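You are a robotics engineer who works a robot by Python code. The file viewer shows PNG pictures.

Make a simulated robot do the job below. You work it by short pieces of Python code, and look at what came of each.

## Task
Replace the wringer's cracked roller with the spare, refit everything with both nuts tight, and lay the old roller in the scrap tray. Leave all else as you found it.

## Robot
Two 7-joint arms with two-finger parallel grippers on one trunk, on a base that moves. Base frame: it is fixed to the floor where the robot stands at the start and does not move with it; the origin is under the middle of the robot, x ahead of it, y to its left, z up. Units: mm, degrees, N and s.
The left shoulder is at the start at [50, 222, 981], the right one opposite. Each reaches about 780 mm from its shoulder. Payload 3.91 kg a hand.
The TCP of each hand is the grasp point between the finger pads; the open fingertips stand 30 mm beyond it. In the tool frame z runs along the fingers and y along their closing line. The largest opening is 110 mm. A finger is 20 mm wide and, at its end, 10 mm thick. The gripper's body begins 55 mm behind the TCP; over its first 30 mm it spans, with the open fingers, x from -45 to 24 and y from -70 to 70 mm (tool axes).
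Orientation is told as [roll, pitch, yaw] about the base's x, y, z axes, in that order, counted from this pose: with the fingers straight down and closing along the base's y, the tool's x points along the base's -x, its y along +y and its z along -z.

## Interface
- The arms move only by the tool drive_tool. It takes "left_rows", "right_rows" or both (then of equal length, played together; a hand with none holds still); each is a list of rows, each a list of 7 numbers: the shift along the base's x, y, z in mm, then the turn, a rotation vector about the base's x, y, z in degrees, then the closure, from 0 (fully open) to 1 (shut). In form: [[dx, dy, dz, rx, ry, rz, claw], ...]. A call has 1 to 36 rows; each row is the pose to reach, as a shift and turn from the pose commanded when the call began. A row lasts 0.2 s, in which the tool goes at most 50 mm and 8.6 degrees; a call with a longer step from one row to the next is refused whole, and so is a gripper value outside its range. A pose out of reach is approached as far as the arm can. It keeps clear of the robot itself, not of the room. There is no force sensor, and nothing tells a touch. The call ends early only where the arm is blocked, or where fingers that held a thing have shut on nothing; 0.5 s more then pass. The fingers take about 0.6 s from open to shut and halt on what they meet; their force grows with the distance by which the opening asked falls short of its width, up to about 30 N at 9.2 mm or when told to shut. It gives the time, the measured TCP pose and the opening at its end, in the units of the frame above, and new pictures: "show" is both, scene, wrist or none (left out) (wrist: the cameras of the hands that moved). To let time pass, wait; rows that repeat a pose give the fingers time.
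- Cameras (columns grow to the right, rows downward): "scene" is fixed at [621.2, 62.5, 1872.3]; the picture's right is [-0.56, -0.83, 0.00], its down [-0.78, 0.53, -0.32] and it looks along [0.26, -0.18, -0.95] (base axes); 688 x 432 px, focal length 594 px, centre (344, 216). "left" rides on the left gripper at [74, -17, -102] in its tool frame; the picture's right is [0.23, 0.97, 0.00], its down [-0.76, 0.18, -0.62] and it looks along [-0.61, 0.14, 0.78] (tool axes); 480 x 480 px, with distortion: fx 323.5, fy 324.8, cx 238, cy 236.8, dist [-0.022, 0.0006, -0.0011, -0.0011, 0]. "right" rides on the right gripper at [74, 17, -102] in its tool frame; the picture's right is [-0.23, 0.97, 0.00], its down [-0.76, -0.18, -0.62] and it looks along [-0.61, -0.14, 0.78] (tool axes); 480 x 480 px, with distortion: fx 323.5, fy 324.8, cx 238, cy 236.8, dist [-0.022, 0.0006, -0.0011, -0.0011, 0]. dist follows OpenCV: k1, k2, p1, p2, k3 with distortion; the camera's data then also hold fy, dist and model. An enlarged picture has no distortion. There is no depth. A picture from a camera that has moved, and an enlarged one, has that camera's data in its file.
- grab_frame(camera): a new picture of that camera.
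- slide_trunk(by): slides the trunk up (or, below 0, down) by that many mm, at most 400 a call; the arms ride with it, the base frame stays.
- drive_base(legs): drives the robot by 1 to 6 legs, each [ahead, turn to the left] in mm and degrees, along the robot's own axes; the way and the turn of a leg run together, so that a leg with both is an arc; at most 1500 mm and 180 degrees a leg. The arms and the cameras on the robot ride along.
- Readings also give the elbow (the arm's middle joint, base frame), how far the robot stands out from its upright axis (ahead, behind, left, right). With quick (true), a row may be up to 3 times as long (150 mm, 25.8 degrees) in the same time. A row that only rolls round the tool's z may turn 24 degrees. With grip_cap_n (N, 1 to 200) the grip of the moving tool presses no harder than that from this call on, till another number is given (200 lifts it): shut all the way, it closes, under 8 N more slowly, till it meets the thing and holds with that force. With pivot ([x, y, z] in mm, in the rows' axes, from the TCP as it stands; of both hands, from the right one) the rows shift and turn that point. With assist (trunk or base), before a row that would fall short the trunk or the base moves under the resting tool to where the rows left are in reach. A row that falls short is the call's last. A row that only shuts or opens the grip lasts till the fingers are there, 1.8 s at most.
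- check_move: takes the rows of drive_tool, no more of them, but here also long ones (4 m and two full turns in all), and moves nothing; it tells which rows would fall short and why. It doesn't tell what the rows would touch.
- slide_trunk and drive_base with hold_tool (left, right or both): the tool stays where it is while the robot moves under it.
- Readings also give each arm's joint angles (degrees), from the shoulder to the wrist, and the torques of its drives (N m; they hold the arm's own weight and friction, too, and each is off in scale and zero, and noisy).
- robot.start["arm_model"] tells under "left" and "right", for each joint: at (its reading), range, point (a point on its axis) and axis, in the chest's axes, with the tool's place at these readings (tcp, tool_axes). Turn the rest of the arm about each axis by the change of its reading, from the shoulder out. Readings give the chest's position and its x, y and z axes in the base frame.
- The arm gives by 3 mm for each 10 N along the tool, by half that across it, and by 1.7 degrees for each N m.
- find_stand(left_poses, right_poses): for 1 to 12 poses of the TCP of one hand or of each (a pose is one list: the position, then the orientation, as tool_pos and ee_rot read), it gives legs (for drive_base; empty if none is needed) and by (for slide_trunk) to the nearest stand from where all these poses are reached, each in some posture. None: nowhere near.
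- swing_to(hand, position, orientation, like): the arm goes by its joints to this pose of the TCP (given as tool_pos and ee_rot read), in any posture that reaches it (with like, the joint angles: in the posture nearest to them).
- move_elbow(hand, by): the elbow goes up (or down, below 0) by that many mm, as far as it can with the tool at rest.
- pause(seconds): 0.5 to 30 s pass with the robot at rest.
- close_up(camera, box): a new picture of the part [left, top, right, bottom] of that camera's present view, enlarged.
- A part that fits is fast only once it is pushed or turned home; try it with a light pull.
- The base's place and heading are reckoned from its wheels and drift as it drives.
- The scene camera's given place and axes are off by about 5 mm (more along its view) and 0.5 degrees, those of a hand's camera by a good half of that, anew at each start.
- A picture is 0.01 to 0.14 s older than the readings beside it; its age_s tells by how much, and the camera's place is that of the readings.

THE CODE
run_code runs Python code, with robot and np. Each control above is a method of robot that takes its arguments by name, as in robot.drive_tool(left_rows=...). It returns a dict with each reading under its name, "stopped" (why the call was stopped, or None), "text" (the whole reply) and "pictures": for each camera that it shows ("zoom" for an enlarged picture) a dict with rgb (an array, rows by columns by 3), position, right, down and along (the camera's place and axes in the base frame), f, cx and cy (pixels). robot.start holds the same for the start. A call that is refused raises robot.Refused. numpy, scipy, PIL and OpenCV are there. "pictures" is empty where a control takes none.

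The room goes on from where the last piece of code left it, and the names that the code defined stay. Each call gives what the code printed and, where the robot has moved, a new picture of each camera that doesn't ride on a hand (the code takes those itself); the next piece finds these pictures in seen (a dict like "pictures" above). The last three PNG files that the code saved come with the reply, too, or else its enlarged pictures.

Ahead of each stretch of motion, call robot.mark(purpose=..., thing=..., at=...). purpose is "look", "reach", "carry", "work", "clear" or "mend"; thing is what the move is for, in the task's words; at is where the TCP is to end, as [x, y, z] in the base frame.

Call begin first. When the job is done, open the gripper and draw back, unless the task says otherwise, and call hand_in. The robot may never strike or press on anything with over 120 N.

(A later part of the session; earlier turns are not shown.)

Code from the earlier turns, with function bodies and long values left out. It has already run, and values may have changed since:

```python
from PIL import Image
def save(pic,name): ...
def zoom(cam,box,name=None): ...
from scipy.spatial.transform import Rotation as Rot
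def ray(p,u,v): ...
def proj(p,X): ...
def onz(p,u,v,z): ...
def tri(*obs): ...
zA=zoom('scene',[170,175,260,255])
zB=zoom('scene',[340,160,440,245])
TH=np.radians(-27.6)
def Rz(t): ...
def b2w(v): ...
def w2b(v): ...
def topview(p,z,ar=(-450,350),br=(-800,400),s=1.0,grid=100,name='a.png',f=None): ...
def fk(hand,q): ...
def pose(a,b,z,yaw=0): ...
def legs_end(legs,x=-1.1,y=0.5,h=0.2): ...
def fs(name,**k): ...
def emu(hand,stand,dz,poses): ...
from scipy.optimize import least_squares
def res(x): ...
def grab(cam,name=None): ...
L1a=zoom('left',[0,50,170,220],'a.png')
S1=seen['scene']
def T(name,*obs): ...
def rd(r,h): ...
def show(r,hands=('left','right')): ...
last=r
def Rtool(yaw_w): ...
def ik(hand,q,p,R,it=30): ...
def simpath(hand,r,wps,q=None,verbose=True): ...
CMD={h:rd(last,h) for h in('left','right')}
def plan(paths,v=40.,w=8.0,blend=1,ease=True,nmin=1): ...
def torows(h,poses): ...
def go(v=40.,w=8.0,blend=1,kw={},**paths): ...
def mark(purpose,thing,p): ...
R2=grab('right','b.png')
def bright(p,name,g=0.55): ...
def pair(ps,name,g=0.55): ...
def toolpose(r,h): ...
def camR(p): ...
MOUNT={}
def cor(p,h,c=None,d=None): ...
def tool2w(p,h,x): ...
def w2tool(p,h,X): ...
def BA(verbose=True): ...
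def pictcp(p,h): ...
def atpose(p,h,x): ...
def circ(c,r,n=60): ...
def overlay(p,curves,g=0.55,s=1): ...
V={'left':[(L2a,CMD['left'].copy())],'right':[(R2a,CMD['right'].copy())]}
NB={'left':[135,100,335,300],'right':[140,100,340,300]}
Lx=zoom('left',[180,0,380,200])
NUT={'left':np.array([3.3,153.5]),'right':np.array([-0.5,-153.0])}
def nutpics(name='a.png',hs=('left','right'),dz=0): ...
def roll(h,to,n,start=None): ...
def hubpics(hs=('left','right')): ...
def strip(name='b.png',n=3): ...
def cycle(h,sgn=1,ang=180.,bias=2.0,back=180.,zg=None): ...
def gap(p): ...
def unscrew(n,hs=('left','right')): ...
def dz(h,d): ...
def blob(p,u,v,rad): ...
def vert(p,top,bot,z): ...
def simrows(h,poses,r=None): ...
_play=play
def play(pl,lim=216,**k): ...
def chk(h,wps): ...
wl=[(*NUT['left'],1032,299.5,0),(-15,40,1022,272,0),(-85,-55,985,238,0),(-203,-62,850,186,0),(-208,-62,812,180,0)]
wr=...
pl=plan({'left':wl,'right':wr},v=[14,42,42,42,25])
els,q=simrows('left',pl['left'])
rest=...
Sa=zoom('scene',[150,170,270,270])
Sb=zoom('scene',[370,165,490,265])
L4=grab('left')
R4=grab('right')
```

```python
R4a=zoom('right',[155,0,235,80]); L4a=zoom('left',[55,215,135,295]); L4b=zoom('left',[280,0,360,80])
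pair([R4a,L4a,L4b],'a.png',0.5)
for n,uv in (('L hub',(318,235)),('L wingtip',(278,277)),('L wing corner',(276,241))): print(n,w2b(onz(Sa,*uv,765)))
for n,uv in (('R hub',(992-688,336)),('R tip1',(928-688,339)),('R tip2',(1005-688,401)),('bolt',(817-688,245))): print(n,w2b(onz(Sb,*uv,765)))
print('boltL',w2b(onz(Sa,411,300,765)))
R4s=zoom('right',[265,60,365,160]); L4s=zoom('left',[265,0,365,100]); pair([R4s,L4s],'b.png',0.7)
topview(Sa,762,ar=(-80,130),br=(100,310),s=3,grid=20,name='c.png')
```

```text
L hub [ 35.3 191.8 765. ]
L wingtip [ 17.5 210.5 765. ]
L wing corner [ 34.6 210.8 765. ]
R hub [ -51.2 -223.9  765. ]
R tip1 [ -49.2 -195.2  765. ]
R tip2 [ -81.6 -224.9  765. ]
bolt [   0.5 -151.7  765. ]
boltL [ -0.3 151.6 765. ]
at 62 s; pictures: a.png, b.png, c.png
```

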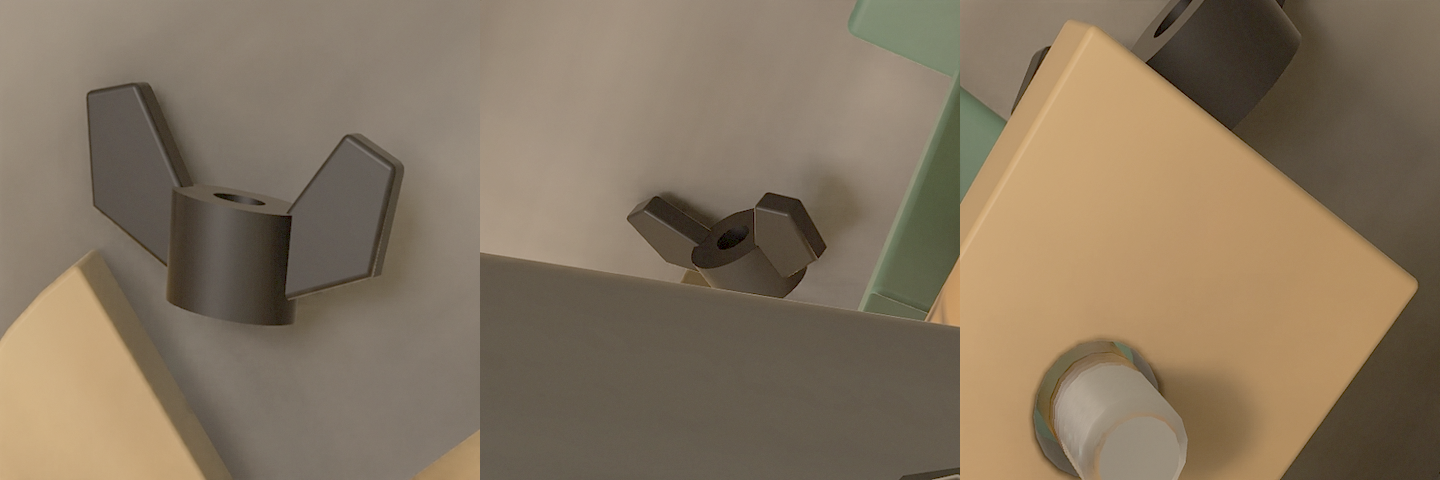

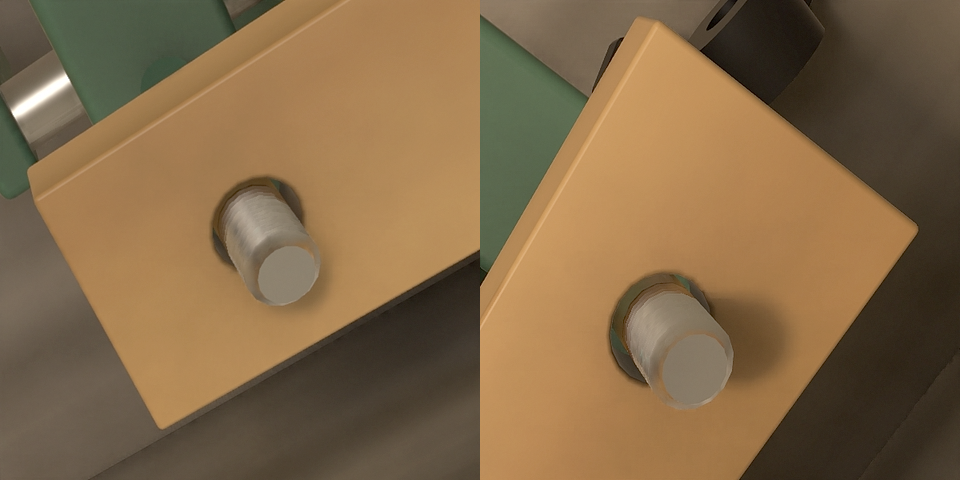

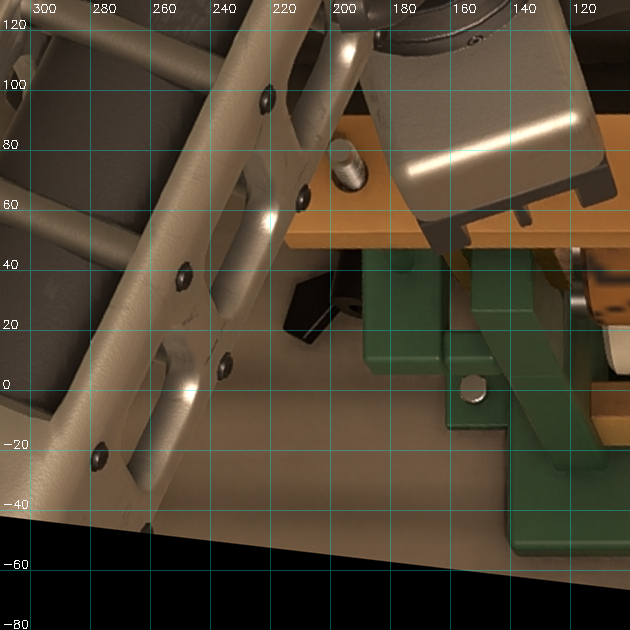

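```python
def box(lo,hi):
    x0,y0,z0=lo;x1,y1,z1=hi
    return np.array([(x0,y0,z0),(x1,y0,z0),(x1,y1,z0),(x0,y1,z0),(x0,y0,z0),(x0,y0,z1),(x1,y0,z1),(x1,y0,z0),(x1,y0,z1),(x1,y1,z1),(x1,y1,z0),(x1,y1,z1),(x0,y1,z1),(x0,y1,z0),(x0,y1,z1),(x0,y0,z1)],float)
Hl=zoom('scene',[130,100,310,220]); Hr=zoom('scene',[330,70,540,205])
def handov(p,r,h,boxes,s=1):
    t,R=toolpose(r,h); return overlay(p,[box(*b)@R.T+t for b in boxes],0.7,s)
bx=[((-45,-70,-85),(24,70,-55)),((-10,-10,0),(10,10,30))]
Image.fromarray(np.hstack([handov(Hl,last,'left',bx),handov(Hr,last,'right',bx)])).save('a.png')
pair([Hl,Hr],'b.png',0.7)
r1={'left_tool_pos':[865.9,-36.6,1102.2],'left_ee_rot':[0,0.1,-25.8],'right_tool_pos':[588.9,-342.1,1122.2],'right_ee_rot':[0,0,-25.7]}
Image.fromarray(np.hstack([handov(S1,r1,'left',bx,4)[460:1100,950:1500],handov(S1,r1,'right',bx,4)[620:1260,2180:2752]])).save('c.png')
```

```text
at 62 s; pictures: a.png, b.png, c.png
```

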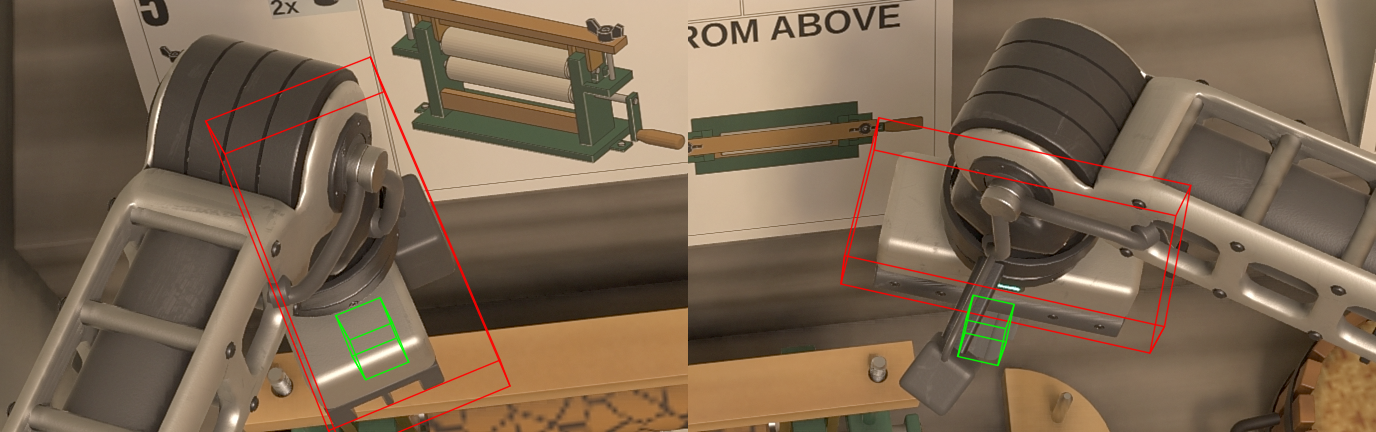

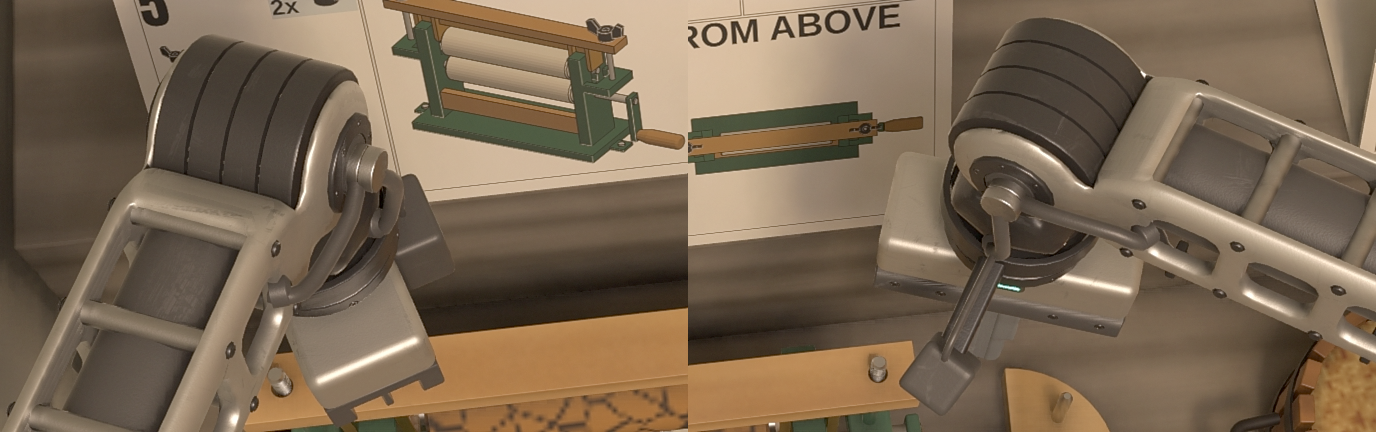

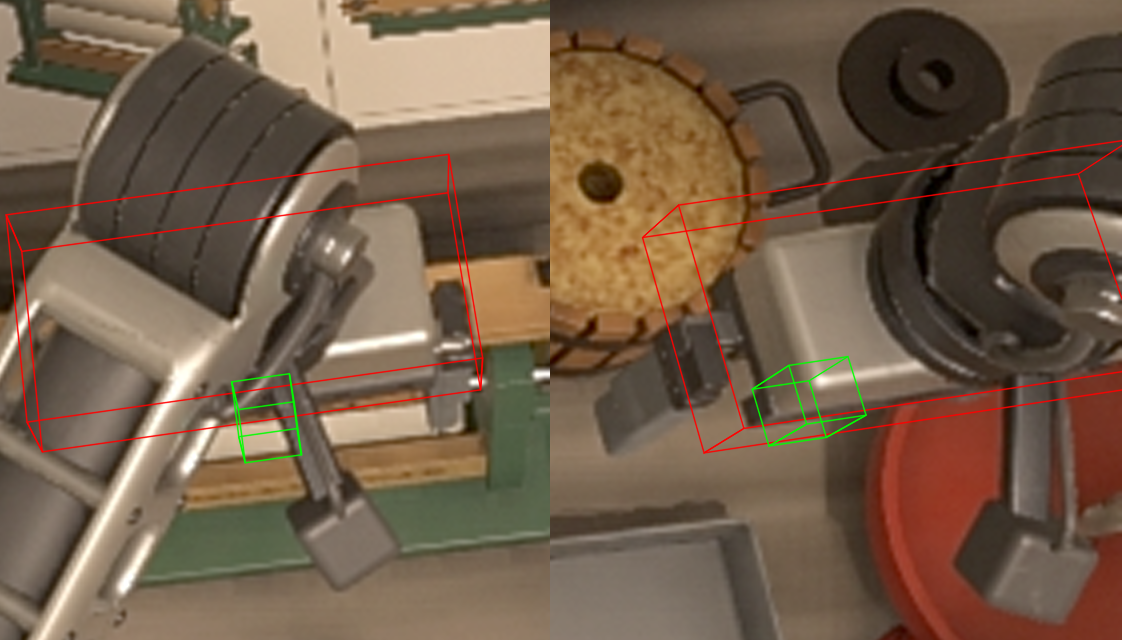

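```python
def onplane(p,u,v,X,n):
    o,d=ray(p,u,v); n=np.array(n,float); return o+d*((np.array(X)-o)@n)/(d@n)
q=atpose(V['left'][1][0],'left',V['left'][1][1]); c=onz(q,244.5,235,976.6); print(c)
for uv in [(92,229),(137,243),(196,215),(193,181),(118,181),(393,283),(349,283),(304,236),(372,233),(305,206)]:
    X=onplane(q,*uv,c+[3,0,0],[1,0,0]); print(uv,(X-c+[0,0,16])[1:])
def bcam(p,h=None):
    q=cor(p,h) if h else dict(p)
    q['position']=w2b(q['position'])
    for k in('right','down','along'): q[k]=np.array(q[k])@Rz(TH)
    return q
Sc=zoom('scene',[180,205,230,240]); Sd=zoom('scene',[400,225,450,265])
L4c=zoom('left',[270,0,350,80])
pair([Sc,Sd],'a.png',0.5); print(Sc['f'])
```

```text
[  2.8 153.8 976.6]
(92, 229) [26.5 27.8]
(137, 243) [18.8 29.6]
(196, 215) [ 9.5 17.2]
(193, 181) [10.7  4.9]
(118, 181) [24.4 10.3]
(393, 283) [-25.9  27.7]
(349, 283) [-17.6  30.2]
(304, 236) [-10.4  17.5]
(372, 233) [-24.2  11.8]
(305, 206) [-11.4   6.3]
7324.9
at 62 s; pictures: a.png
```

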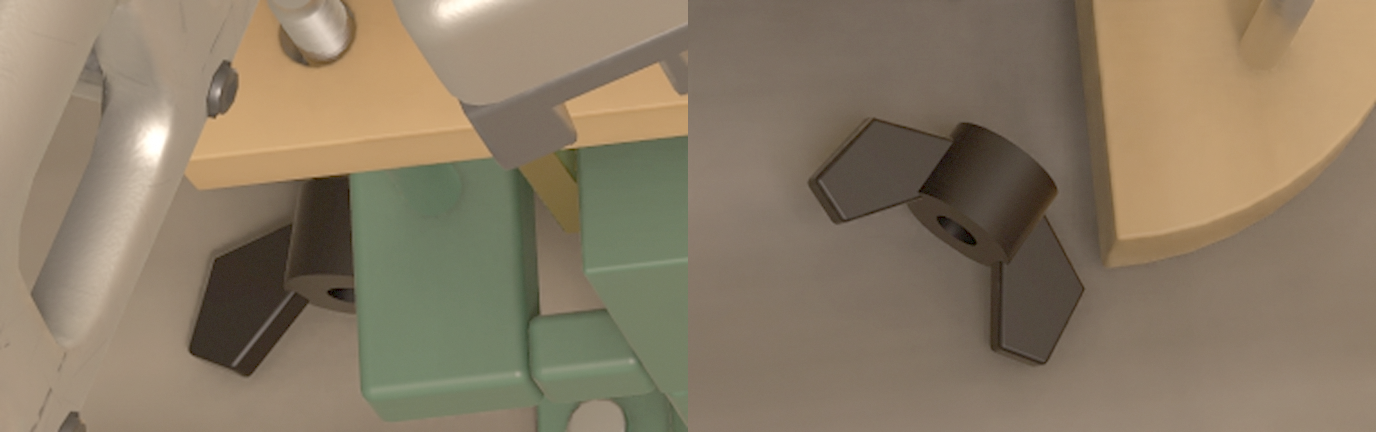

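```python
WP=np.array([(10,17),(18,30),(26.8,28),(24.5,11),(10,4)],float)
def nutcurves(t,R):
    cs=[circ([0,0,16],11),circ([0,0,0],11),circ([0,0,16],4.4)]
    for s in(1,-1):
        cs.append(np.array([(s*x,y,z) for y in(3,-3) for x,z in list(WP)+[WP[0]]]))
    return [c@R.T+t for c in cs]
def lying(x):
    ps,ro=np.radians(x[3:5]); z=np.array([np.cos(ps),np.sin(ps),0]); y=np.array([0,0,1.]); xx=np.cross(y,z)
    return np.array(x[:3]),np.c_[xx,y,z]@Rz(ro)
def fitnut(obs,x0,posef,prior=None):
    def f(x):
        t,R=posef(x); r=[]
        for p,m,uv,sg in obs:
            X=R@np.array(m,float)+t; r+=list((proj(p,X)-uv)/p['f']*np.linalg.norm(X-p['position'])/sg)
        if prior: r+=prior(x)
        return np.array(r)
    s=least_squares(f,x0); return s.x,s.fun
sd=bcam(Sd); sd['position']=sd['position']+[-1.2,-0.9,0]; r4=bcam(R4a,'right'); l4=bcam(L4a,'left')
# axis points to about 140 deg; nut +x = up x axis -> azimuth 230 (wing 2)
ob=[(sd,(0,0,16),(269,230),1),(sd,(-24.5,3,11),(186,119),1),(sd,(-26.8,3,28),(125,175),1),(sd,(-18,3,30),(155,221),1),
(sd,(24.5,3,11),(395,289),1),(sd,(26.8,3,28),(358,361),1),(sd,(18,3,30),(312,346),1),
(r4,(0,0,16),(240,199),.5),(r4,(-24.5,3,11),(375,274),.5),(r4,(-26.8,3,28),(394,168),.5),(r4,(-18,3,30),(346,137),.5),
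(r4,(24.5,3,11),(94,204),.5),(r4,(26.8,3,28),(87,93),.5),(r4,(18,3,30),(133,85),.5),(l4,(0,0,16),(252,236),.5)]
NR,e=fitnut(ob,[-45,-230,768,140,15],lying); print(NR,e)
sc=bcam(Sc); sc['position']=sc['position']+[1.5,0,0]; l4b=bcam(L4b,'left')
ob=[(sc,(0,0,16),(350,296),1),(sc,(-24.5,3,11),(215,257),.5),(sc,(-26.8,3,28),(190,350),.5),(sc,(-18,3,30),(238,366),.5)]
for ro in (17,-17):
    x,e=fitnut(ob,[50,190,768,180,ro],lying,lambda x:[(x[2]-NR[2])*5,(x[4]-ro)*2]); print(x,np.linalg.norm(e))
    if ro==17: NL=x
Image.fromarray(np.hstack([overlay(sc,nutcurves(*lying(NL))),overlay(sd,nutcurves(*lying(NR)))])).save('a.png')
Image.fromarray(np.hstack([overlay(r4,nutcurves(*lying(NR))),overlay(l4,nutcurves(*lying(NR))),overlay(l4b,nutcurves(*lying(NL)))])).save('b.png')
# wringer boxes (bench frame)
WR=[((-56,-140,757),(56,140,771)),((-31,107,771),(31,125,931)),((-31,-125,771),(31,-107,931)),((-29,140,890),(29,164,900)),((-29,-164,890),(29,-140,900)),((-16,-173,947),(16,173,960))]
lx=bcam(Lx,'left'); 
Image.fromarray(np.hstack([overlay(lx,[box(*b) for b in WR])[:432],overlay(bcam(zA),[box(*b) for b in WR]),overlay(bcam(L1a,'left'),[box(*b) for b in WR])[:432]])).save('c.png')
```

```text
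[ -50.7 -228.4  772.2  132.6   18.8] [-0.6  1.  -2.1  3.4 -3.6  4.6 -3.4  2.3 -0.9 -2.  -3.1 -0.9 -3.2 -1.4
 -3.7  3.8 -2.   1.6  3.8 -0.7  3.7  0.9 -5.1  3.8 -3.6 -3.   1.1 -0.3
  0.4 -0.9]
[ 41.8 183.2 772.2 168.9  17. ] 3.5078608737041024
[ 39.5 183.2 772.2 172.7 -17. ] 4.655226138469551
at 62 s; pictures: a.png, b.png, c.png
```

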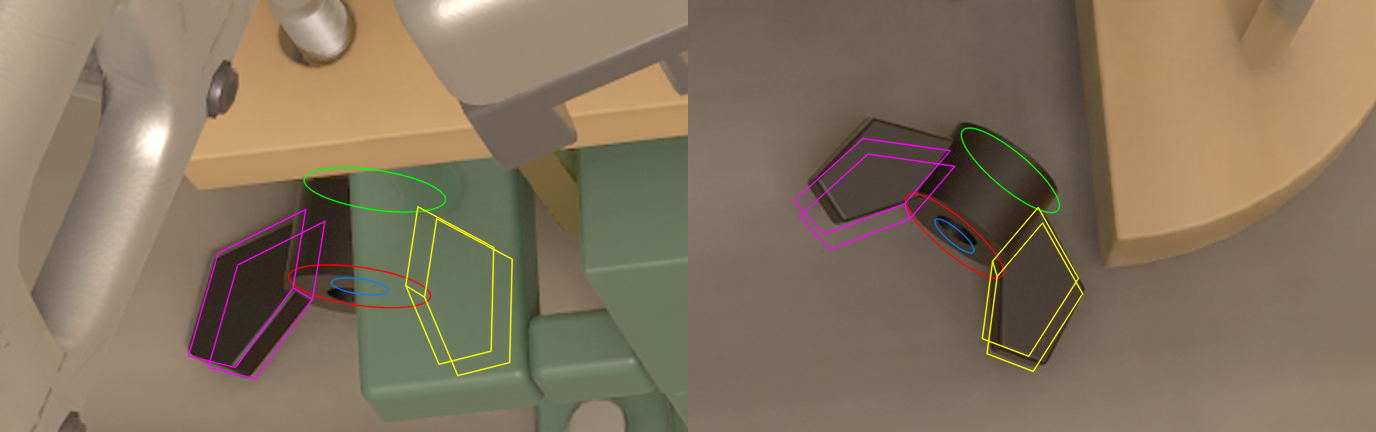

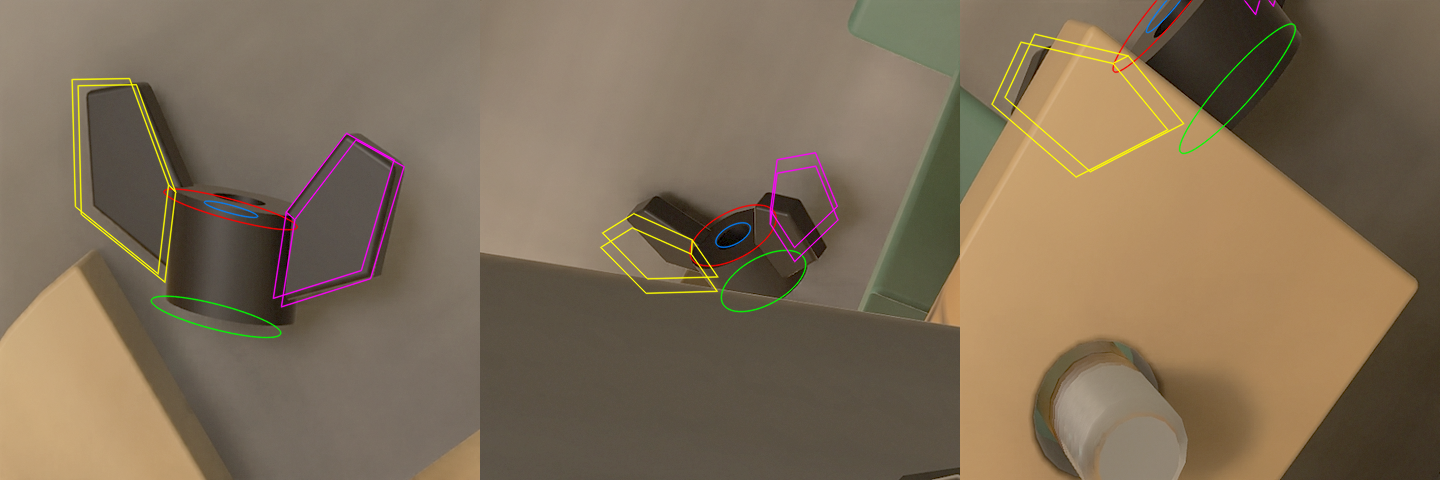

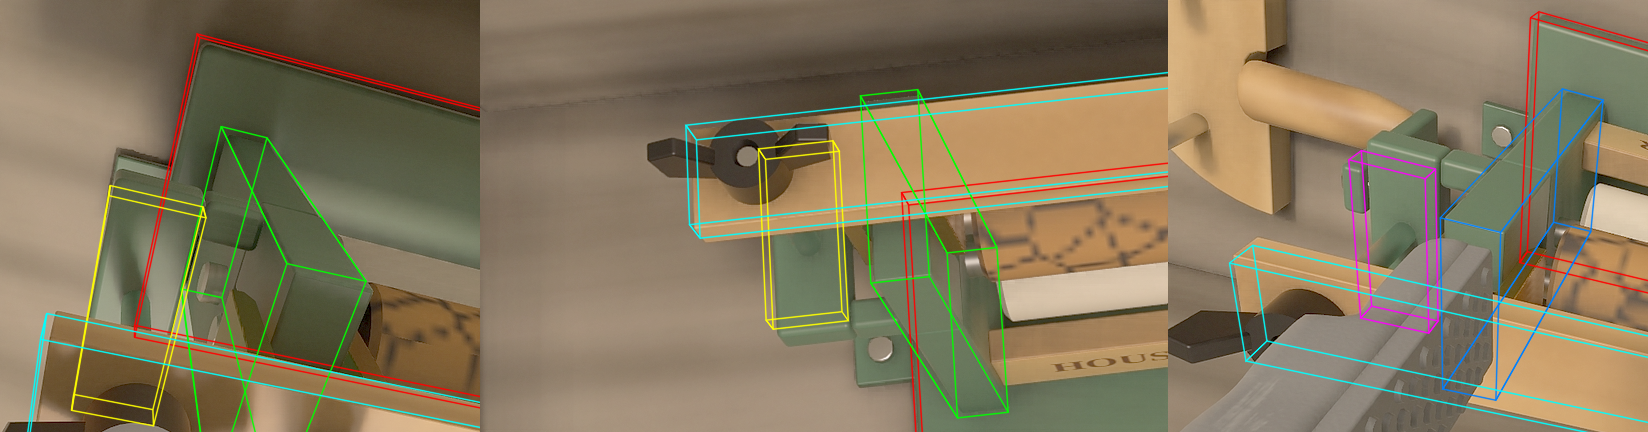

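```python
def lying6(x):
    ps,ro,pi=np.radians(x[3:6]); z=np.array([np.cos(ps)*np.cos(pi),np.sin(ps)*np.cos(pi),np.sin(pi)]); xx=np.array([-np.sin(ps),np.cos(ps),0]); y=np.cross(z,xx)
    return np.array(x[:3]),np.c_[xx,y,z]@Rz(ro)
def fitnut2(obs,x0,posef,prior=None,so=1.2):
    cams=[]
    for o in obs:
        if not any(o[0] is c for c in cams): cams.append(o[0])
    n=len(x0)
    def f(x):
        t,R=posef(x[:n]); r=[]; off=x[n:].reshape(-1,2)
        for p,m,uv,sg in obs:
            i=[p is c for c in cams].index(True)
            X=R@np.array(m,float)+t; r+=list(((proj(p,X)-uv)/p['f']*np.linalg.norm(X-p['position'])-off[i])/sg)
        r+=list(off.ravel()/so)
        if prior: r+=prior(x)
        return np.array(r)
    s=least_squares(f,np.r_[x0,np.zeros(2*len(cams))]); return s.x[:n],s.x[n:],s.cost
ob=[(sd,(0,0,16),(269,230),.5),(sd,(-24.5,3,11),(186,119),.5),(sd,(-26.8,3,28),(125,175),.5),(sd,(-18,3,30),(155,221),.5),
(sd,(24.5,3,11),(395,289),.5),(sd,(26.8,3,28),(358,361),.5),(sd,(18,3,30),(312,346),.5),
(r4,(0,0,16),(240,199),.5),(r4,(-24.5,3,11),(375,274),.5),(r4,(-26.8,3,28),(394,168),.5),(r4,(-18,3,30),(346,137),.5),
(r4,(24.5,3,11),(94,204),.5),(r4,(26.8,3,28),(87,93),.5),(r4,(18,3,30),(133,85),.5),(l4,(0,0,16),(252,236),.5)]
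for ro in (20,-20):
    print(fitnut2(ob,[-45,-230,768,140,ro,0],lying6))
NR,_,_=fitnut2(ob,[-45,-230,768,140,-20,0],lying6)
Image.fromarray(np.hstack([overlay(r4,nutcurves(*lying6(NR)))[:432],overlay(l4,nutcurves(*lying6(NR)))[:432],overlay(sd,nutcurves(*lying6(NR)))])).save('b.png')
L4d=zoom('left',[70,232,120,282]); R4d=zoom('right',[162,3,228,69]); pair([L4d,R4d],'a.png',0.45)
```

```text
(array([ -48.9, -226.8,  767.2,  138.9,  -14. ,   11.8]), array([-0.8,  0.9, -1.3,  1.8,  1.5, -1.2]), np.float64(23.318206786561447))
(array([ -48.9, -226.8,  767.2,  138.9,  -14. ,   11.8]), array([-0.8,  0.9, -1.3,  1.8,  1.5, -1.2]), np.float64(23.318206789987155))
at 62 s; pictures: b.png, a.png
```

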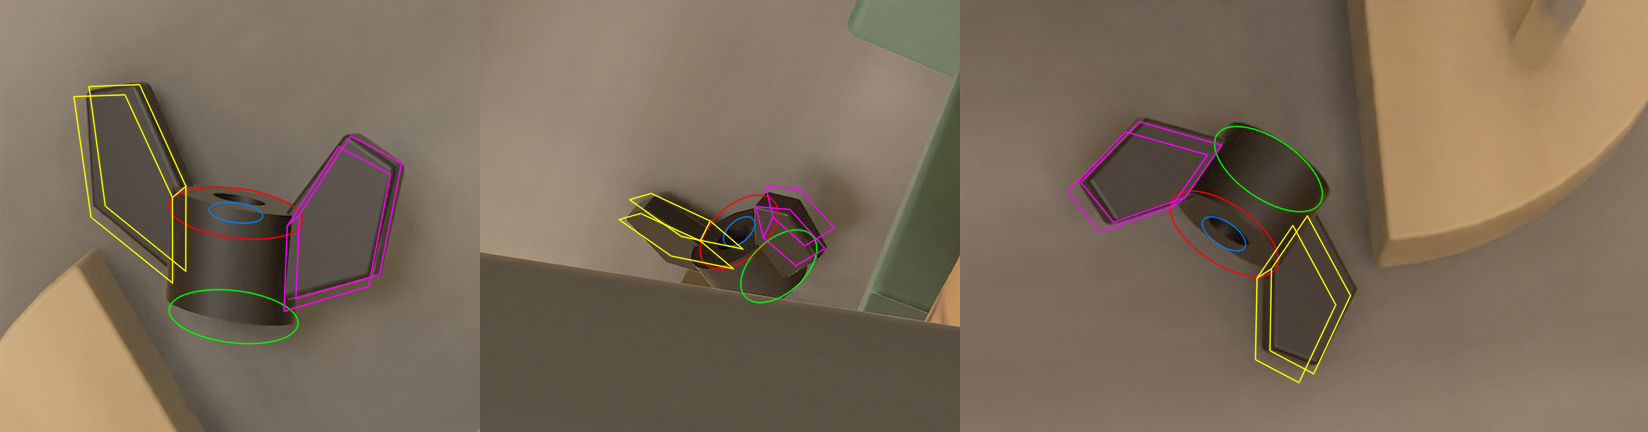

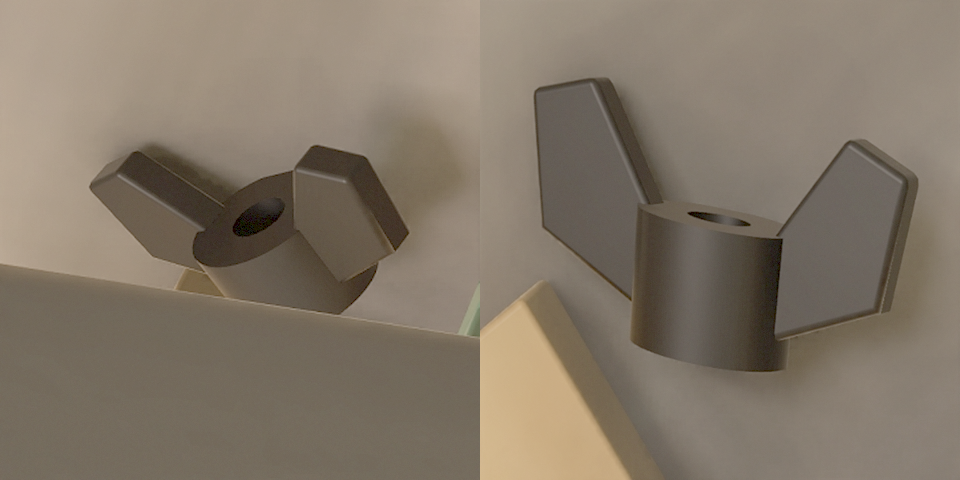

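```python
r4d=bcam(R4d,'right'); l4d=bcam(L4d,'left')
raw=[(sd,'h',0,(269,230)),(sd,2,-1,(186,119)),(sd,1,-1,(125,175)),(sd,0,-1,(155,221)),(sd,2,1,(395,289)),(sd,1,1,(358,361)),(sd,0,1,(312,346)),
(r4d,'h',0,(238,219)),(r4d,1,1,(57,92)),(r4d,0,1,(116,82)),(r4d,2,1,(63,226)),(r4d,0,-1,(370,145)),(r4d,1,-1,(426,181)),(r4d,2,-1,(399,311)),
(l4d,'h',0,(259,217)),(l4d,1,1,(90,187)),(l4d,0,1,(114,171)),(l4d,2,1,(153,255)),(l4d,0,-1,(298,168)),(l4d,1,-1,(349,182)),(l4d,2,-1,(394,250))]
cams=[sd,r4d,l4d]
def f(x):
    t,R=lying(x[:5]); W=x[5:11].reshape(3,2); off=x[12:].reshape(-1,2); r=[]
    for p,k,s,uv in raw:
        m=np.array([0,0,16.]) if k=='h' else np.array([s*W[k,0],x[11],W[k,1]]); X=R@m+t; i=[p is c for c in cams].index(True)
        r+=list(((proj(p,X)-uv)/p['f']*np.linalg.norm(X-p['position'])-off[i])/0.3)
    return np.r_[r,off.ravel()/1.2]
s=least_squares(f,np.r_[-49,-227,768,139,-17,WP[1:4].ravel(),3,np.zeros(6)]); print(s.x,s.cost)
NR=s.x[:5]; W=s.x[5:11].reshape(3,2); WP[1:4]=W; WT=s.x[11]
ob=[(sc,(0,0,16),(350,296),.7),(sc,(-W[2,0],WT,W[2,1]),(215,257),.3),(sc,(-W[1,0],WT,W[1,1]),(190,350),.3),(sc,(-W[0,0],WT,W[0,1]),(238,366),.3)]
for ro in (17,-17):
    x,e=fitnut(ob,[50,190,768,180,ro],lying,lambda x:[(x[2]-NR[2])*5,(x[4]-ro)*2]); print(x,np.linalg.norm(e))
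    if ro==17: NL=x
Image.fromarray(np.hstack([overlay(r4d,nutcurves(*lying(NR)))[:432],overlay(l4d,nutcurves(*lying(NR)))[:432],overlay(sd,nutcurves(*lying(NR)))])).save('a.png')
Image.fromarray(np.hstack([overlay(sc,nutcurves(*lying(NL))),overlay(l4b,nutcurves(*lying(NL)))[:432]])).save('b.png')
# bracket corners
for n,o in (('R front outer',[(bcam(L1a,'left'),199,142),(bcam(zB),356,283)]),('R front inner',[(bcam(L1a,'left'),271,160),(bcam(zB),291,290)]),
 ('R front outer 2',[(bcam(L1a,'left'),199,142),(bcam(R2,'right'),176,57)])):
    print(n,tri(*o))
for z in (880,890,900): print(z,onz(bcam(zA),299,331,z),onz(bcam(zA),371,324,z),onz(lx,114,180,z),onz(lx,204,197,z))
```

```text
[ -49.9 -226.3  774.1  136.5  -16.    18.1   28.3   26.4   25.4   24.5
   10.4    2.2   -1.6    0.6   -0.7    1.1   -0.1   -0.4] 19.316460166650018
[ 40.4 183.8 774.1 169.9  16.9] 2.402853203620995
[ 37.6 183.1 774.1 172.9 -16.9] 6.363686111582565
R front outer (array([ -31.1, -161.9,  889.5]), [0.9593865608607987, 0.9593865608607494])
R front inner (array([ -29.9, -139.7,  886.2]), [0.9178146142428942, 0.9178146142429165])
R front outer 2 (array([ -39.5, -127.4,  926.4]), [20.43553577972135, 20.43553577972133])
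880 [-26.8 164.1 880. ] [-27.2 140.8 880. ] [ 28.2 162.9 880. ] [ 29.1 138.9 880. ]
890 [-30. 162. 890.] [-30.4 139.  890. ] [ 30.3 163.1 890. ] [ 31.2 140.2 890. ]
900 [-33.3 160.  900. ] [-33.6 137.2 900. ] [ 32.5 163.4 900. ] [ 33.3 141.5 900. ]
at 62 s; pictures: a.png, b.png
```

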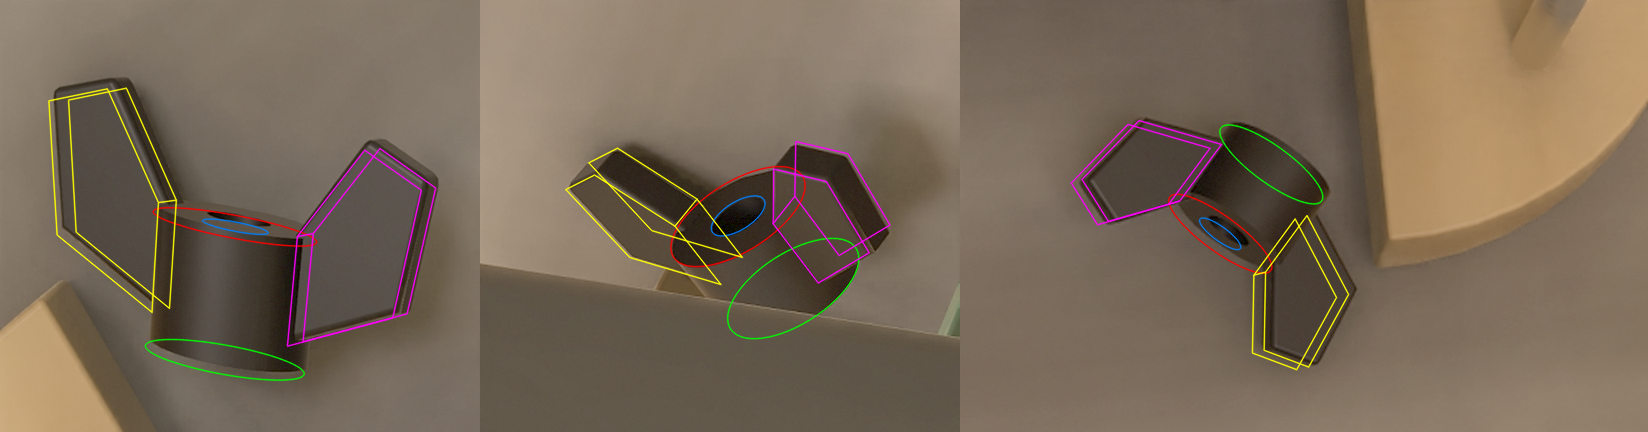

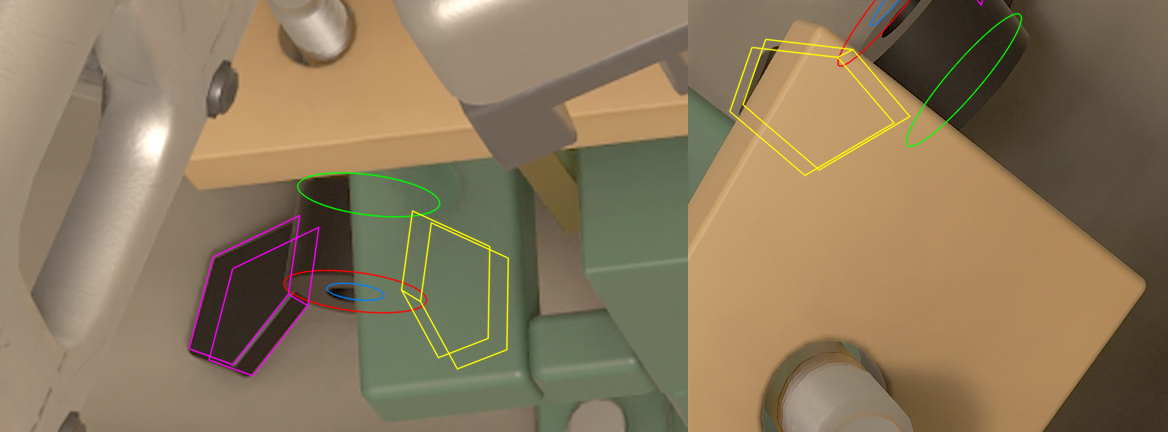

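```python
from scipy.spatial.transform import Slerp
def RV(v): return Rot.from_rotvec(np.radians(np.array(v,float))).as_matrix()
def azv(az,el=0): az,el=np.radians([az,el]); return np.array([np.cos(az)*np.cos(el),np.sin(az)*np.cos(el),np.sin(el)])
def meas(r,h):
    t,R=toolpose(r,h); return w2b(t),Rz(-TH)@R
def picpose(p,h):
    return w2b(tool2w(p,h,[0,0,0])),Rz(-TH)@camR(p)@MOUNT[h][1].T
def Ryz(y,z):
    z=np.array(z,float); z/=np.linalg.norm(z); y=np.array(y,float); y=y-z*(y@z); y/=np.linalg.norm(y); return np.c_[np.cross(y,z),y,z]
def PV(a,b,z,yaw,w): return (np.array([a,b,z],float),Rtool(yaw),float(w))
def ang(A,B): return float(np.degrees(Rot.from_matrix(B@A.T).magnitude()))
C={}
for h,p in (('left',L4),('right',R4)):
    a,b=meas(last,h),picpose(p,h); C[h]=((a[0]+b[0])/2,Rot.from_matrix([a[1],b[1]]).mean().as_matrix(),0.)
def plan6(paths,v=40.,w=8.0,blend=1,start=None):
    start=start or C
    hs=list(paths); P={h:[start[h]]+list(paths[h]) for h in hs}; n=len(P[hs[0]])-1; vs=np.broadcast_to(v,(n,))
    dur=np.array([max(max(np.linalg.norm(P[h][i+1][0]-P[h][i][0])/vs[i],ang(P[h][i][1],P[h][i+1][1])/w,abs(P[h][i+1][2]-P[h][i][2])/35.,0.5) for h in hs) for i in range(n)])
    ts=np.r_[0,np.cumsum(dur)]; N=int(np.ceil(ts[-1]+2*blend-0.2)); tt=np.linspace(-blend,ts[-1]+blend,N+1)[1:]; off=np.linspace(-blend,blend,21); out={}
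    for h in hs:
        sl=Slerp(ts,Rot.from_matrix([x[1] for x in P[h]])); pp=np.array([np.r_[x[0],x[2]] for x in P[h]]); o=[]
        for t in tt:
            u=np.clip(t+off,0,ts[-1]); m=np.array([np.interp(u,ts,pp[:,k]).mean() for k in range(4)])
            o.append((m[:3],sl(u).mean().as_matrix(),float(m[3])))
        out[h]=o
    return out
def rows6(h,poses):
    return [[*map(float,Rz(TH)@(p-C[h][0])),*map(float,Rz(TH)@np.degrees(Rot.from_matrix(R@C[h][1].T).as_rotvec())),float(np.clip(1-w/110.,0,1))] for p,R,w in poses]
def chk6(pl): return robot.check_move(**{h+'_rows':rows6(h,pl[h]) for h in pl})['text']
def sim6(h,poses,q=None,start=None,chest=None):
    Cc=np.array(last['chest position']) if chest is None else chest; Rc=Rz(np.radians(-25.75)); q=np.array(last[h+'_joint angles']) if q is None else q; els=[];qs=[];es=[]; prev=start or C[h]
    for x in poses:
        n=max(1,int(np.ceil(max(np.linalg.norm(x[0]-prev[0])/25,ang(prev[1],x[1])/5)))); rv=Rot.from_matrix(x[1]@prev[1].T).as_rotvec()
        for f in np.arange(1,n+1)/n:
            p=prev[0]+(x[0]-prev[0])*f; R=Rot.from_rotvec(rv*f).as_matrix()@prev[1]
            q,e=ik(h,q,Rc.T@(b2w(p)-Cc),Rc.T@Rz(TH)@R)
            els.append(w2b(Rc@fk(h,q)[2][3]+Cc)); qs.append(q); es.append(e)
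        prev=x
    return np.array(els),np.array(qs),max(es)
def err(r,h):
    t,R=meas(r,h); return np.r_[t-C[h][0],np.degrees(Rot.from_matrix(R@C[h][1].T).as_rotvec())]
ERR={'left':[],'right':[]}
def play6(pl,lim=216,quiet=False,check=True,**k):
    global last
    if 'left' in pl and lim:
        els,qs,e=sim6('left',pl['left'])
        if els[:,1].max()>lim: raise RuntimeError('elbow too near the wall %s'%els[:,1].max())
    n=len(next(iter(pl.values())))
    for i in range(0,n,36):
        part={h:pl[h][i:i+36] for h in pl}
        if check:
            t=chk6(part)
            if 'every row' not in t: raise RuntimeError(t)
        r=robot.drive_tool(**{h+'_rows':rows6(h,part[h]) for h in part},**k); last=r
        if r['stopped']:
            for h in pl: C[h]=(*meas(r,h),C[h][2])
            print(r['text']); raise RuntimeError('stopped')
        for h in pl: C[h]=part[h][-1]
    for h in pl:
        ERR[h].append(err(r,h))
        if not quiet:
            print(h,'t',r['t'],'cmd',C[h][0],'err',err(r,h),'width',r[h+'_width'],'elbow',w2b(r[h+'_elbow']))
            print('    q',r[h+'_joint angles'],'tau',r[h+'_joint torques'])
    return r
def holder(t,R,sy,w,back=0.,depth=21.5):
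    # nut pose (t,R): pinch hub faces; tool z = -nut y
    Rt=Ryz(sy*R[:,2],-R[:,1]); return (t+8.5*R[:,2]-(depth+back)*Rt[:,2],Rt,float(w))
def receiver(t,R,sx,w,back=0.,r=23.5,low=8.):
    # grips wing sx; hub on the camera side
    z=-R[:,2]; x=-sx*R[:,0]; Rt=np.c_[x,np.cross(z,x),z]; return (t+sx*r*R[:,0]+(low+30+back)*R[:,2],Rt,float(w))
def upright(a,b,z,az):
    # upright nut whose holder points along azimuth az
    y=-azv(az); zz=np.array([0,0,1.]); return np.array([a,b,z],float),np.c_[np.cross(y,zz),y,zz]
tN,RN=lying([NR[0],NR[1],770,NR[3],-17])
for sy in (1,-1):
  for az in (45,70,90):
    tH,RH=upright(-150,-130,960,az)
    wr=[holder(tN,RN,sy,30,150),holder(tN,RN,sy,30),holder(tN,RN,sy,16,100),holder(tH,RH,sy,16)]
    els,qs,e=sim6('right',wr); print('sy',sy,'az',az,qs[-1],els[-1],round(e,4),chk6({'right':wr})[:150])
    for sx in (1,-1):
        wl=[receiver(tH,RH,sx,20,50),receiver(tH,RH,sx,20)]
        els,qs,e=sim6('left',wl)
        print('    sx',sx,qs[-1],round(els[:,1].max()),round(e,4),chk6({'right':wr+[wr[-1]]*2,'left':[C['left']]*4+wl})[:230])
```

```text
sy 1 az 45 [  -9.4    4.3  -36.5  123.2 -164.    24.2 -106.9] [-515.2 -446.5  874. ] 0.0008 right hand would fall short: row 4 (row 4: the arm would meet the robot's body; short by 7.0 mm and 5.0 degrees; another posture of the arm reaches th
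    sx 1 [ 106.9   31.9 -105.5  114.   -79.3   78.5   32.2] 204 0.0 right hand would fall short: row 4, 5, 6 (row 4: the arm would meet the robot's body; short by 7.0 mm and 5.0 degrees; another posture of the arm reaches the last pose; with assist the robot looks for a place from which the rows a
    sx -1 [ 141.5   -5.1 -147.   103.3  -20.6   41.8  172. ] 196 0.1217 left hand would fall short: row 5, 6 (row 5: joint 3, 7 at its end (1 is at the shoulder); short by 35.0 mm and 4.0 degrees; the last pose is in reach with the trunk moved by -50.0 mm; with assist the robot looks for a place from 
sy 1 az 70 [  31.4   36.3  -65.4  115.6 -120.1    4.6 -106.5] [-339.9 -592.2  960.7] 0.0 every row is in reach
    sx 1 [ 108.4   30.1 -106.8  114.4  -78.3   77.    58.8] 203 0.0 every row is in reach
    sx -1 [ 148.5  -14.9 -147.   105.8    4.2   39.4  172. ] 195 0.3679 left hand would fall short: row 5, 6 (row 5: joint 3, 7 at its end (1 is at the shoulder); short by 120.0 mm and 24.0 degrees; the last pose is in reach with the trunk moved by -50.0 mm; with assist the robot looks for a place fro
sy 1 az 90 [  34.3   31.9  -57.6  101.9  -51.3   34.  -172. ] [-322.1 -573.1  960.1] 0.0003 every row is in reach
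    sx 1 [ 109.4   28.3 -107.9  114.   -77.4   75.7   79.6] 202 0.0 every row is in reach
    sx -1 [ 153.9  -22.4 -147.   109.7   23.6   41.1  172. ] 196 0.5636 left hand would fall short: row 5, 6 (row 5: joint 3, 7 at its end (1 is at the shoulder); short by 144.0 mm and 40.0 degrees; the last pose is in reach with the trunk moved by -50.0 mm; with assist the robot looks for a place fro
sy -1 az 45 [  -9.4    4.3  -36.5  123.2 -164.    24.2   73.1] [-515.2 -446.5  874. ] 0.0008 right hand would fall short: row 4 (row 4: joint 2, 3, 5 at its end (1 is at the shoulder); short by 24.0 mm and 42.0 degrees; another posture of the 
    sx 1 [ 106.9   31.9 -105.5  114.   -79.3   78.5   32.2] 204 0.0 right hand would fall short: row 4, 5, 6 (row 4: joint 2, 3, 5 at its end (1 is at the shoulder); short by 24.0 mm and 42.0 degrees; another posture of the arm reaches the last pose; with assist the robot looks for a place from wh
    sx -1 [ 141.5   -5.1 -147.   103.3  -20.6   41.8  172. ] 196 0.1217 left hand would fall short: row 5, 6 (row 5: joint 3, 7 at its end (1 is at the shoulder); short by 35.0 mm and 4.0 degrees; the last pose is in reach with the trunk moved by -50.0 mm; with assist the robot looks for a place from 
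sy -1 az 70 [  62.5   39.2 -101.5  115.6  -77.4  -21.2   46.6] [-263.4 -601.1 1054.7] 0.0 every row is in reach
    sx 1 [ 108.4   30.1 -106.8  114.4  -78.3   77.    58.8] 203 0.0 every row is in reach
    sx -1 [ 148.5  -14.9 -147.   105.8    4.2   39.4  172. ] 195 0.3679 left hand would fall short: row 5, 6 (row 5: joint 3, 7 at its end (1 is at the shoulder); short by 120.0 mm and 24.0 degrees; the last pose is in reach with the trunk moved by -50.0 mm; with assist the robot looks for a place fro
sy -1 az 90 [ 46.2  36.4 -73.5 101.9 -27.7  26.9  -9.1] [-292.6 -590.4 1000.7] 0.0 every row is in reach
    sx 1 [ 109.4   28.3 -107.9  114.   -77.4   75.7   79.6] 202 0.0 every row is in reach
    sx -1 [ 153.9  -22.4 -147.   109.7   23.6   41.1  172. ] 196 0.5636 left hand would fall short: row 5, 6 (row 5: joint 3, 7 at its end (1 is at the shoulder); short by 144.0 mm and 40.0 degrees; the last pose is in reach with the trunk moved by -50.0 mm; with assist the robot looks for a place fro
at 62 s; pictures: scene
```

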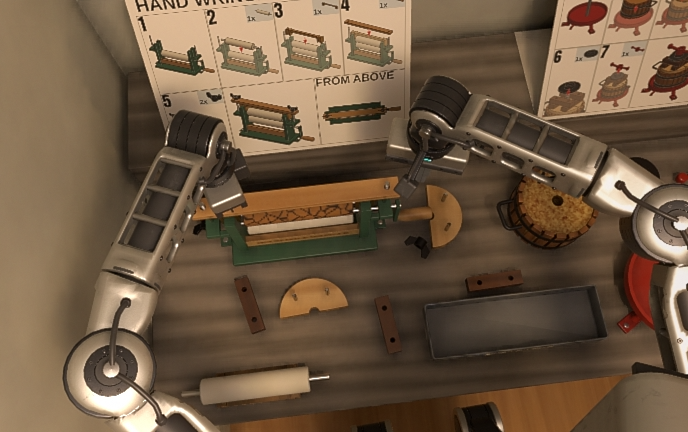

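```python
def boxpts(lo,hi,s=6):
    g=[np.linspace(l,h_,max(2,int(np.ceil((h_-l)/s))+1)) for l,h_ in zip(lo,hi)]
    P=np.stack(np.meshgrid(*g,indexing='ij'),-1).reshape(-1,3)
    return P[(np.isclose(P,lo)|np.isclose(P,hi)).any(1)]
def cylpts(r,z0,z1):
    return np.vstack([circ([0,0,z],r,36) for z in np.linspace(z0,z1,int((z1-z0)/6)+2)])
_s=np.random.RandomState(0).randn(300,3); _s/=np.linalg.norm(_s,axis=1)[:,None]
def handparts(h,w):
    sy=-1 if h=='left' else 1; cam=np.array([83,sy*19,-114.])
    d={'housing':boxpts((-24,-58,-97),(24,58,-55)),'bulge':boxpts((-45,-22,-100),(-24,22,-58)),'flange':cylpts(38,-152,-95),
       'camera':cam+_s*22,'stalk':np.vstack([np.array([38,sy*9,-115])*(1-f)+cam*f+_s[:40]*8 for f in np.linspace(0,1,8)]),'wrist':np.array([0,0,-190.])+_s*54}
    for s in(1,-1):
        f=np.vstack([boxpts((-10,w/2,10),(10,w/2+10,30),4),boxpts((-10,w/2,-45),(10,w/2+15,10)),boxpts((-22,w/2,-55),(22,w/2+15,-45))])*[1,s,1]; d['finger%+d'%s]=f
    return d
ZT=758.
def ob(lo,hi,yaw=0): lo,hi=np.array(lo,float),np.array(hi,float); return ((lo+hi)/2,(hi-lo)/2,Rz(np.radians(yaw)))
ENV={'bench':ob((-338,-950,700),(320,297,ZT)),'wall':ob((-2000,297,0),(500,400,2500)),'riser':ob((114,-950,750),(320,297,882)),
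'base':ob((-56,-140,757),(56,140,771)),'postL':ob((-31,106,771),(33,126,932)),'postR':ob((-32,-126,771),(32,-106,932)),'rollers':ob((-24,-136,820),(24,136,947)),
'brL':ob((-31,125,874),(33,164,890)),'brR':ob((-32,-164,874),(32,-125,890)),'studL':ob((-3,147,890),(7,158,975)),'studR':ob((-5,-158,890),(5,-147,975)),
'topbar':ob((-17,-174,945),(19,174,961)),'crank':ob((-10,-178,790),(10,-125,862)),'handle':ob((-14,-247,785),(12,-170,815)),
'discR':ob((-70,-312,757),(56,-246,775),-4.5),'pegsR':ob((-42,-286,757),(28,-271,816)),'discM':ob((-165,-68,757),(-98,59,775)),'pegsM':ob((-140,-38,757),(-122,34,816)),
'blockH':ob((-186,102,757),(-80,128,782),13.5),'blockK':ob((-255,-149.5,757),(-150,-123.5,780),5.7),'blockM':ob((-161,-401,757),(-134,-296,780)),
'tray':ob((-275,-525,757),(-175,-203,801)),'basket':ob((-102,-562,757),(58,-400,900)),'bhandle':ob((-70,-400,840),(5,-360,900)),'screw':ob((-225,-720,757),(-175,-650,1110)),
'spare':ob((-303,15,757),(-256,210,806)),'cradle':ob((-311,34,757),(-248,182,772))}
ENV['sheet']=(np.array([118+75+3,0,880+136.]),np.array([3,213,156.]),RV([0,28.8,0]))
def clear(h,poses,start=None,n=6,skip=(),w=None,extra=None):
    prev=start or C[h]; best={}
    for x in poses:
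        k=max(1,int(np.ceil(max(np.linalg.norm(x[0]-prev[0])/8,ang(prev[1],x[1])/4)))); rv=Rot.from_matrix(x[1]@prev[1].T).as_rotvec()
        parts=handparts(h,max(x[2],prev[2]) if w is None else w)
        if extra is not None: parts['load']=extra
        names=sum([[a]*len(b) for a,b in parts.items()],[]); PP=np.vstack(list(parts.values()))
        for f in np.arange(1,k+1)/k:
            p=prev[0]+(x[0]-prev[0])*f; R=Rot.from_rotvec(rv*f).as_matrix()@prev[1]; X=PP@R.T+p
            for nm,(c,hs,Rb) in ENV.items():
                if nm in skip: continue
                if np.linalg.norm(np.maximum(np.abs((p-c)@Rb)-hs,0))>330: continue
                d=np.abs((X-c)@Rb)-hs; d=np.linalg.norm(np.maximum(d,0),axis=1)+np.minimum(d.max(1),0); i=d.argmin()
                if d[i]<best.get(nm,(1e9,))[0]: best[nm]=(round(float(d[i]),1),names[i])
        prev=x
    print(h,'clearances',sorted([(v[0],v[1],k) for k,v in best.items()])[:n])
tN,RN=lying([NR[0],NR[1],769,NR[3],-15])
for sy in(1,-1):
    wr=[holder(tN,RN,sy,30,240),holder(tN,RN,sy,24,0,24)]
    clear('right',wr); els,qs,e=sim6('right',wr); print(qs[-1],els[-1],e)
    for az in (95,110):
        tH,RH=upright(-150,-130,930,az)
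        w2=wr+[holder(tN,RN,sy,16,100),holder(tH,RH,sy,16)]
        els,qs,e=sim6('right',w2); print('  az',az,qs[-1],'min q6',qs[:,5].min(),els[-1],e); clear('right',w2[3:],start=w2[2])
```

```text
right clearances [(-2.9, 'finger-1', 'discR'), (2.6, 'finger+1', 'bench'), (15.5, 'finger-1', 'pegsR'), (16.2, 'finger-1', 'handle'), (37.8, 'bulge', 'brR'), (37.9, 'finger+1', 'studR')]
[  81.1   16.2 -115.8   82.1 -103.8   47.6 -150.5] [-194.6 -491.6 1116.8] 7.08649904647227e-06
  az 95 [  25.7   23.   -45.    93.3  -61.    50.9 -172. ] min q6 40.26126243683411 [-345.4 -534.1  924.6] 0.0034624662966959174
right clearances [(21.4, 'wrist', 'bhandle'), (24.5, 'wrist', 'basket'), (52.6, 'finger-1', 'pegsR'), (62.9, 'finger-1', 'handle'), (63.9, 'bulge', 'topbar'), (64.5, 'finger-1', 'brR')]
  az 110 [  28.6   10.8  -33.9   78.6  -67.6   78.  -172. ] min q6 47.63356768310267 [-325.9 -474.8  919.6] 0.015588562326813082
right clearances [(1.8, 'wrist', 'bhandle'), (27.5, 'wrist', 'basket'), (52.7, 'finger-1', 'pegsR'), (58.3, 'bulge', 'topbar'), (60.8, 'bulge', 'brR'), (62.9, 'finger-1', 'handle')]
right clearances [(-2.9, 'finger+1', 'discR'), (2.6, 'finger+1', 'bench'), (9.0, 'camera', 'topbar'), (15.5, 'finger+1', 'pegsR'), (16.2, 'finger+1', 'handle'), (22.1, 'camera', 'studR')]
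[  90.9    9.8 -131.6   82.1  -92.3   35.9   32. ] [-185.5 -461.7 1161.6] 9.43412803613095e-06
  az 95 [ 46.6  33.6 -76.   93.3 -23.3  36.  -15.7] min q6 35.02727922853959 [-286.6 -577.3  996. ] 9.43412803613095e-06
right clearances [(21.2, 'wrist', 'bhandle'), (24.3, 'wrist', 'basket'), (52.6, 'finger+1', 'pegsR'), (55.5, 'camera', 'topbar'), (61.0, 'camera', 'studR'), (62.9, 'finger+1', 'handle')]
  az 110 [ 55.9  27.1 -82.9  78.6 -18.5  56.2 -17.3] min q6 35.940658120503294 [-250.6 -545.5 1018.7] 9.43412803613095e-06
right clearances [(-0.1, 'wrist', 'bhandle'), (28.1, 'wrist', 'basket'), (39.3, 'camera', 'topbar'), (49.3, 'camera', 'brR'), (51.9, 'camera', 'studR'), (52.7, 'finger+1', 'pegsR')]
at 62 s; pictures: none, as the robot has not moved
```

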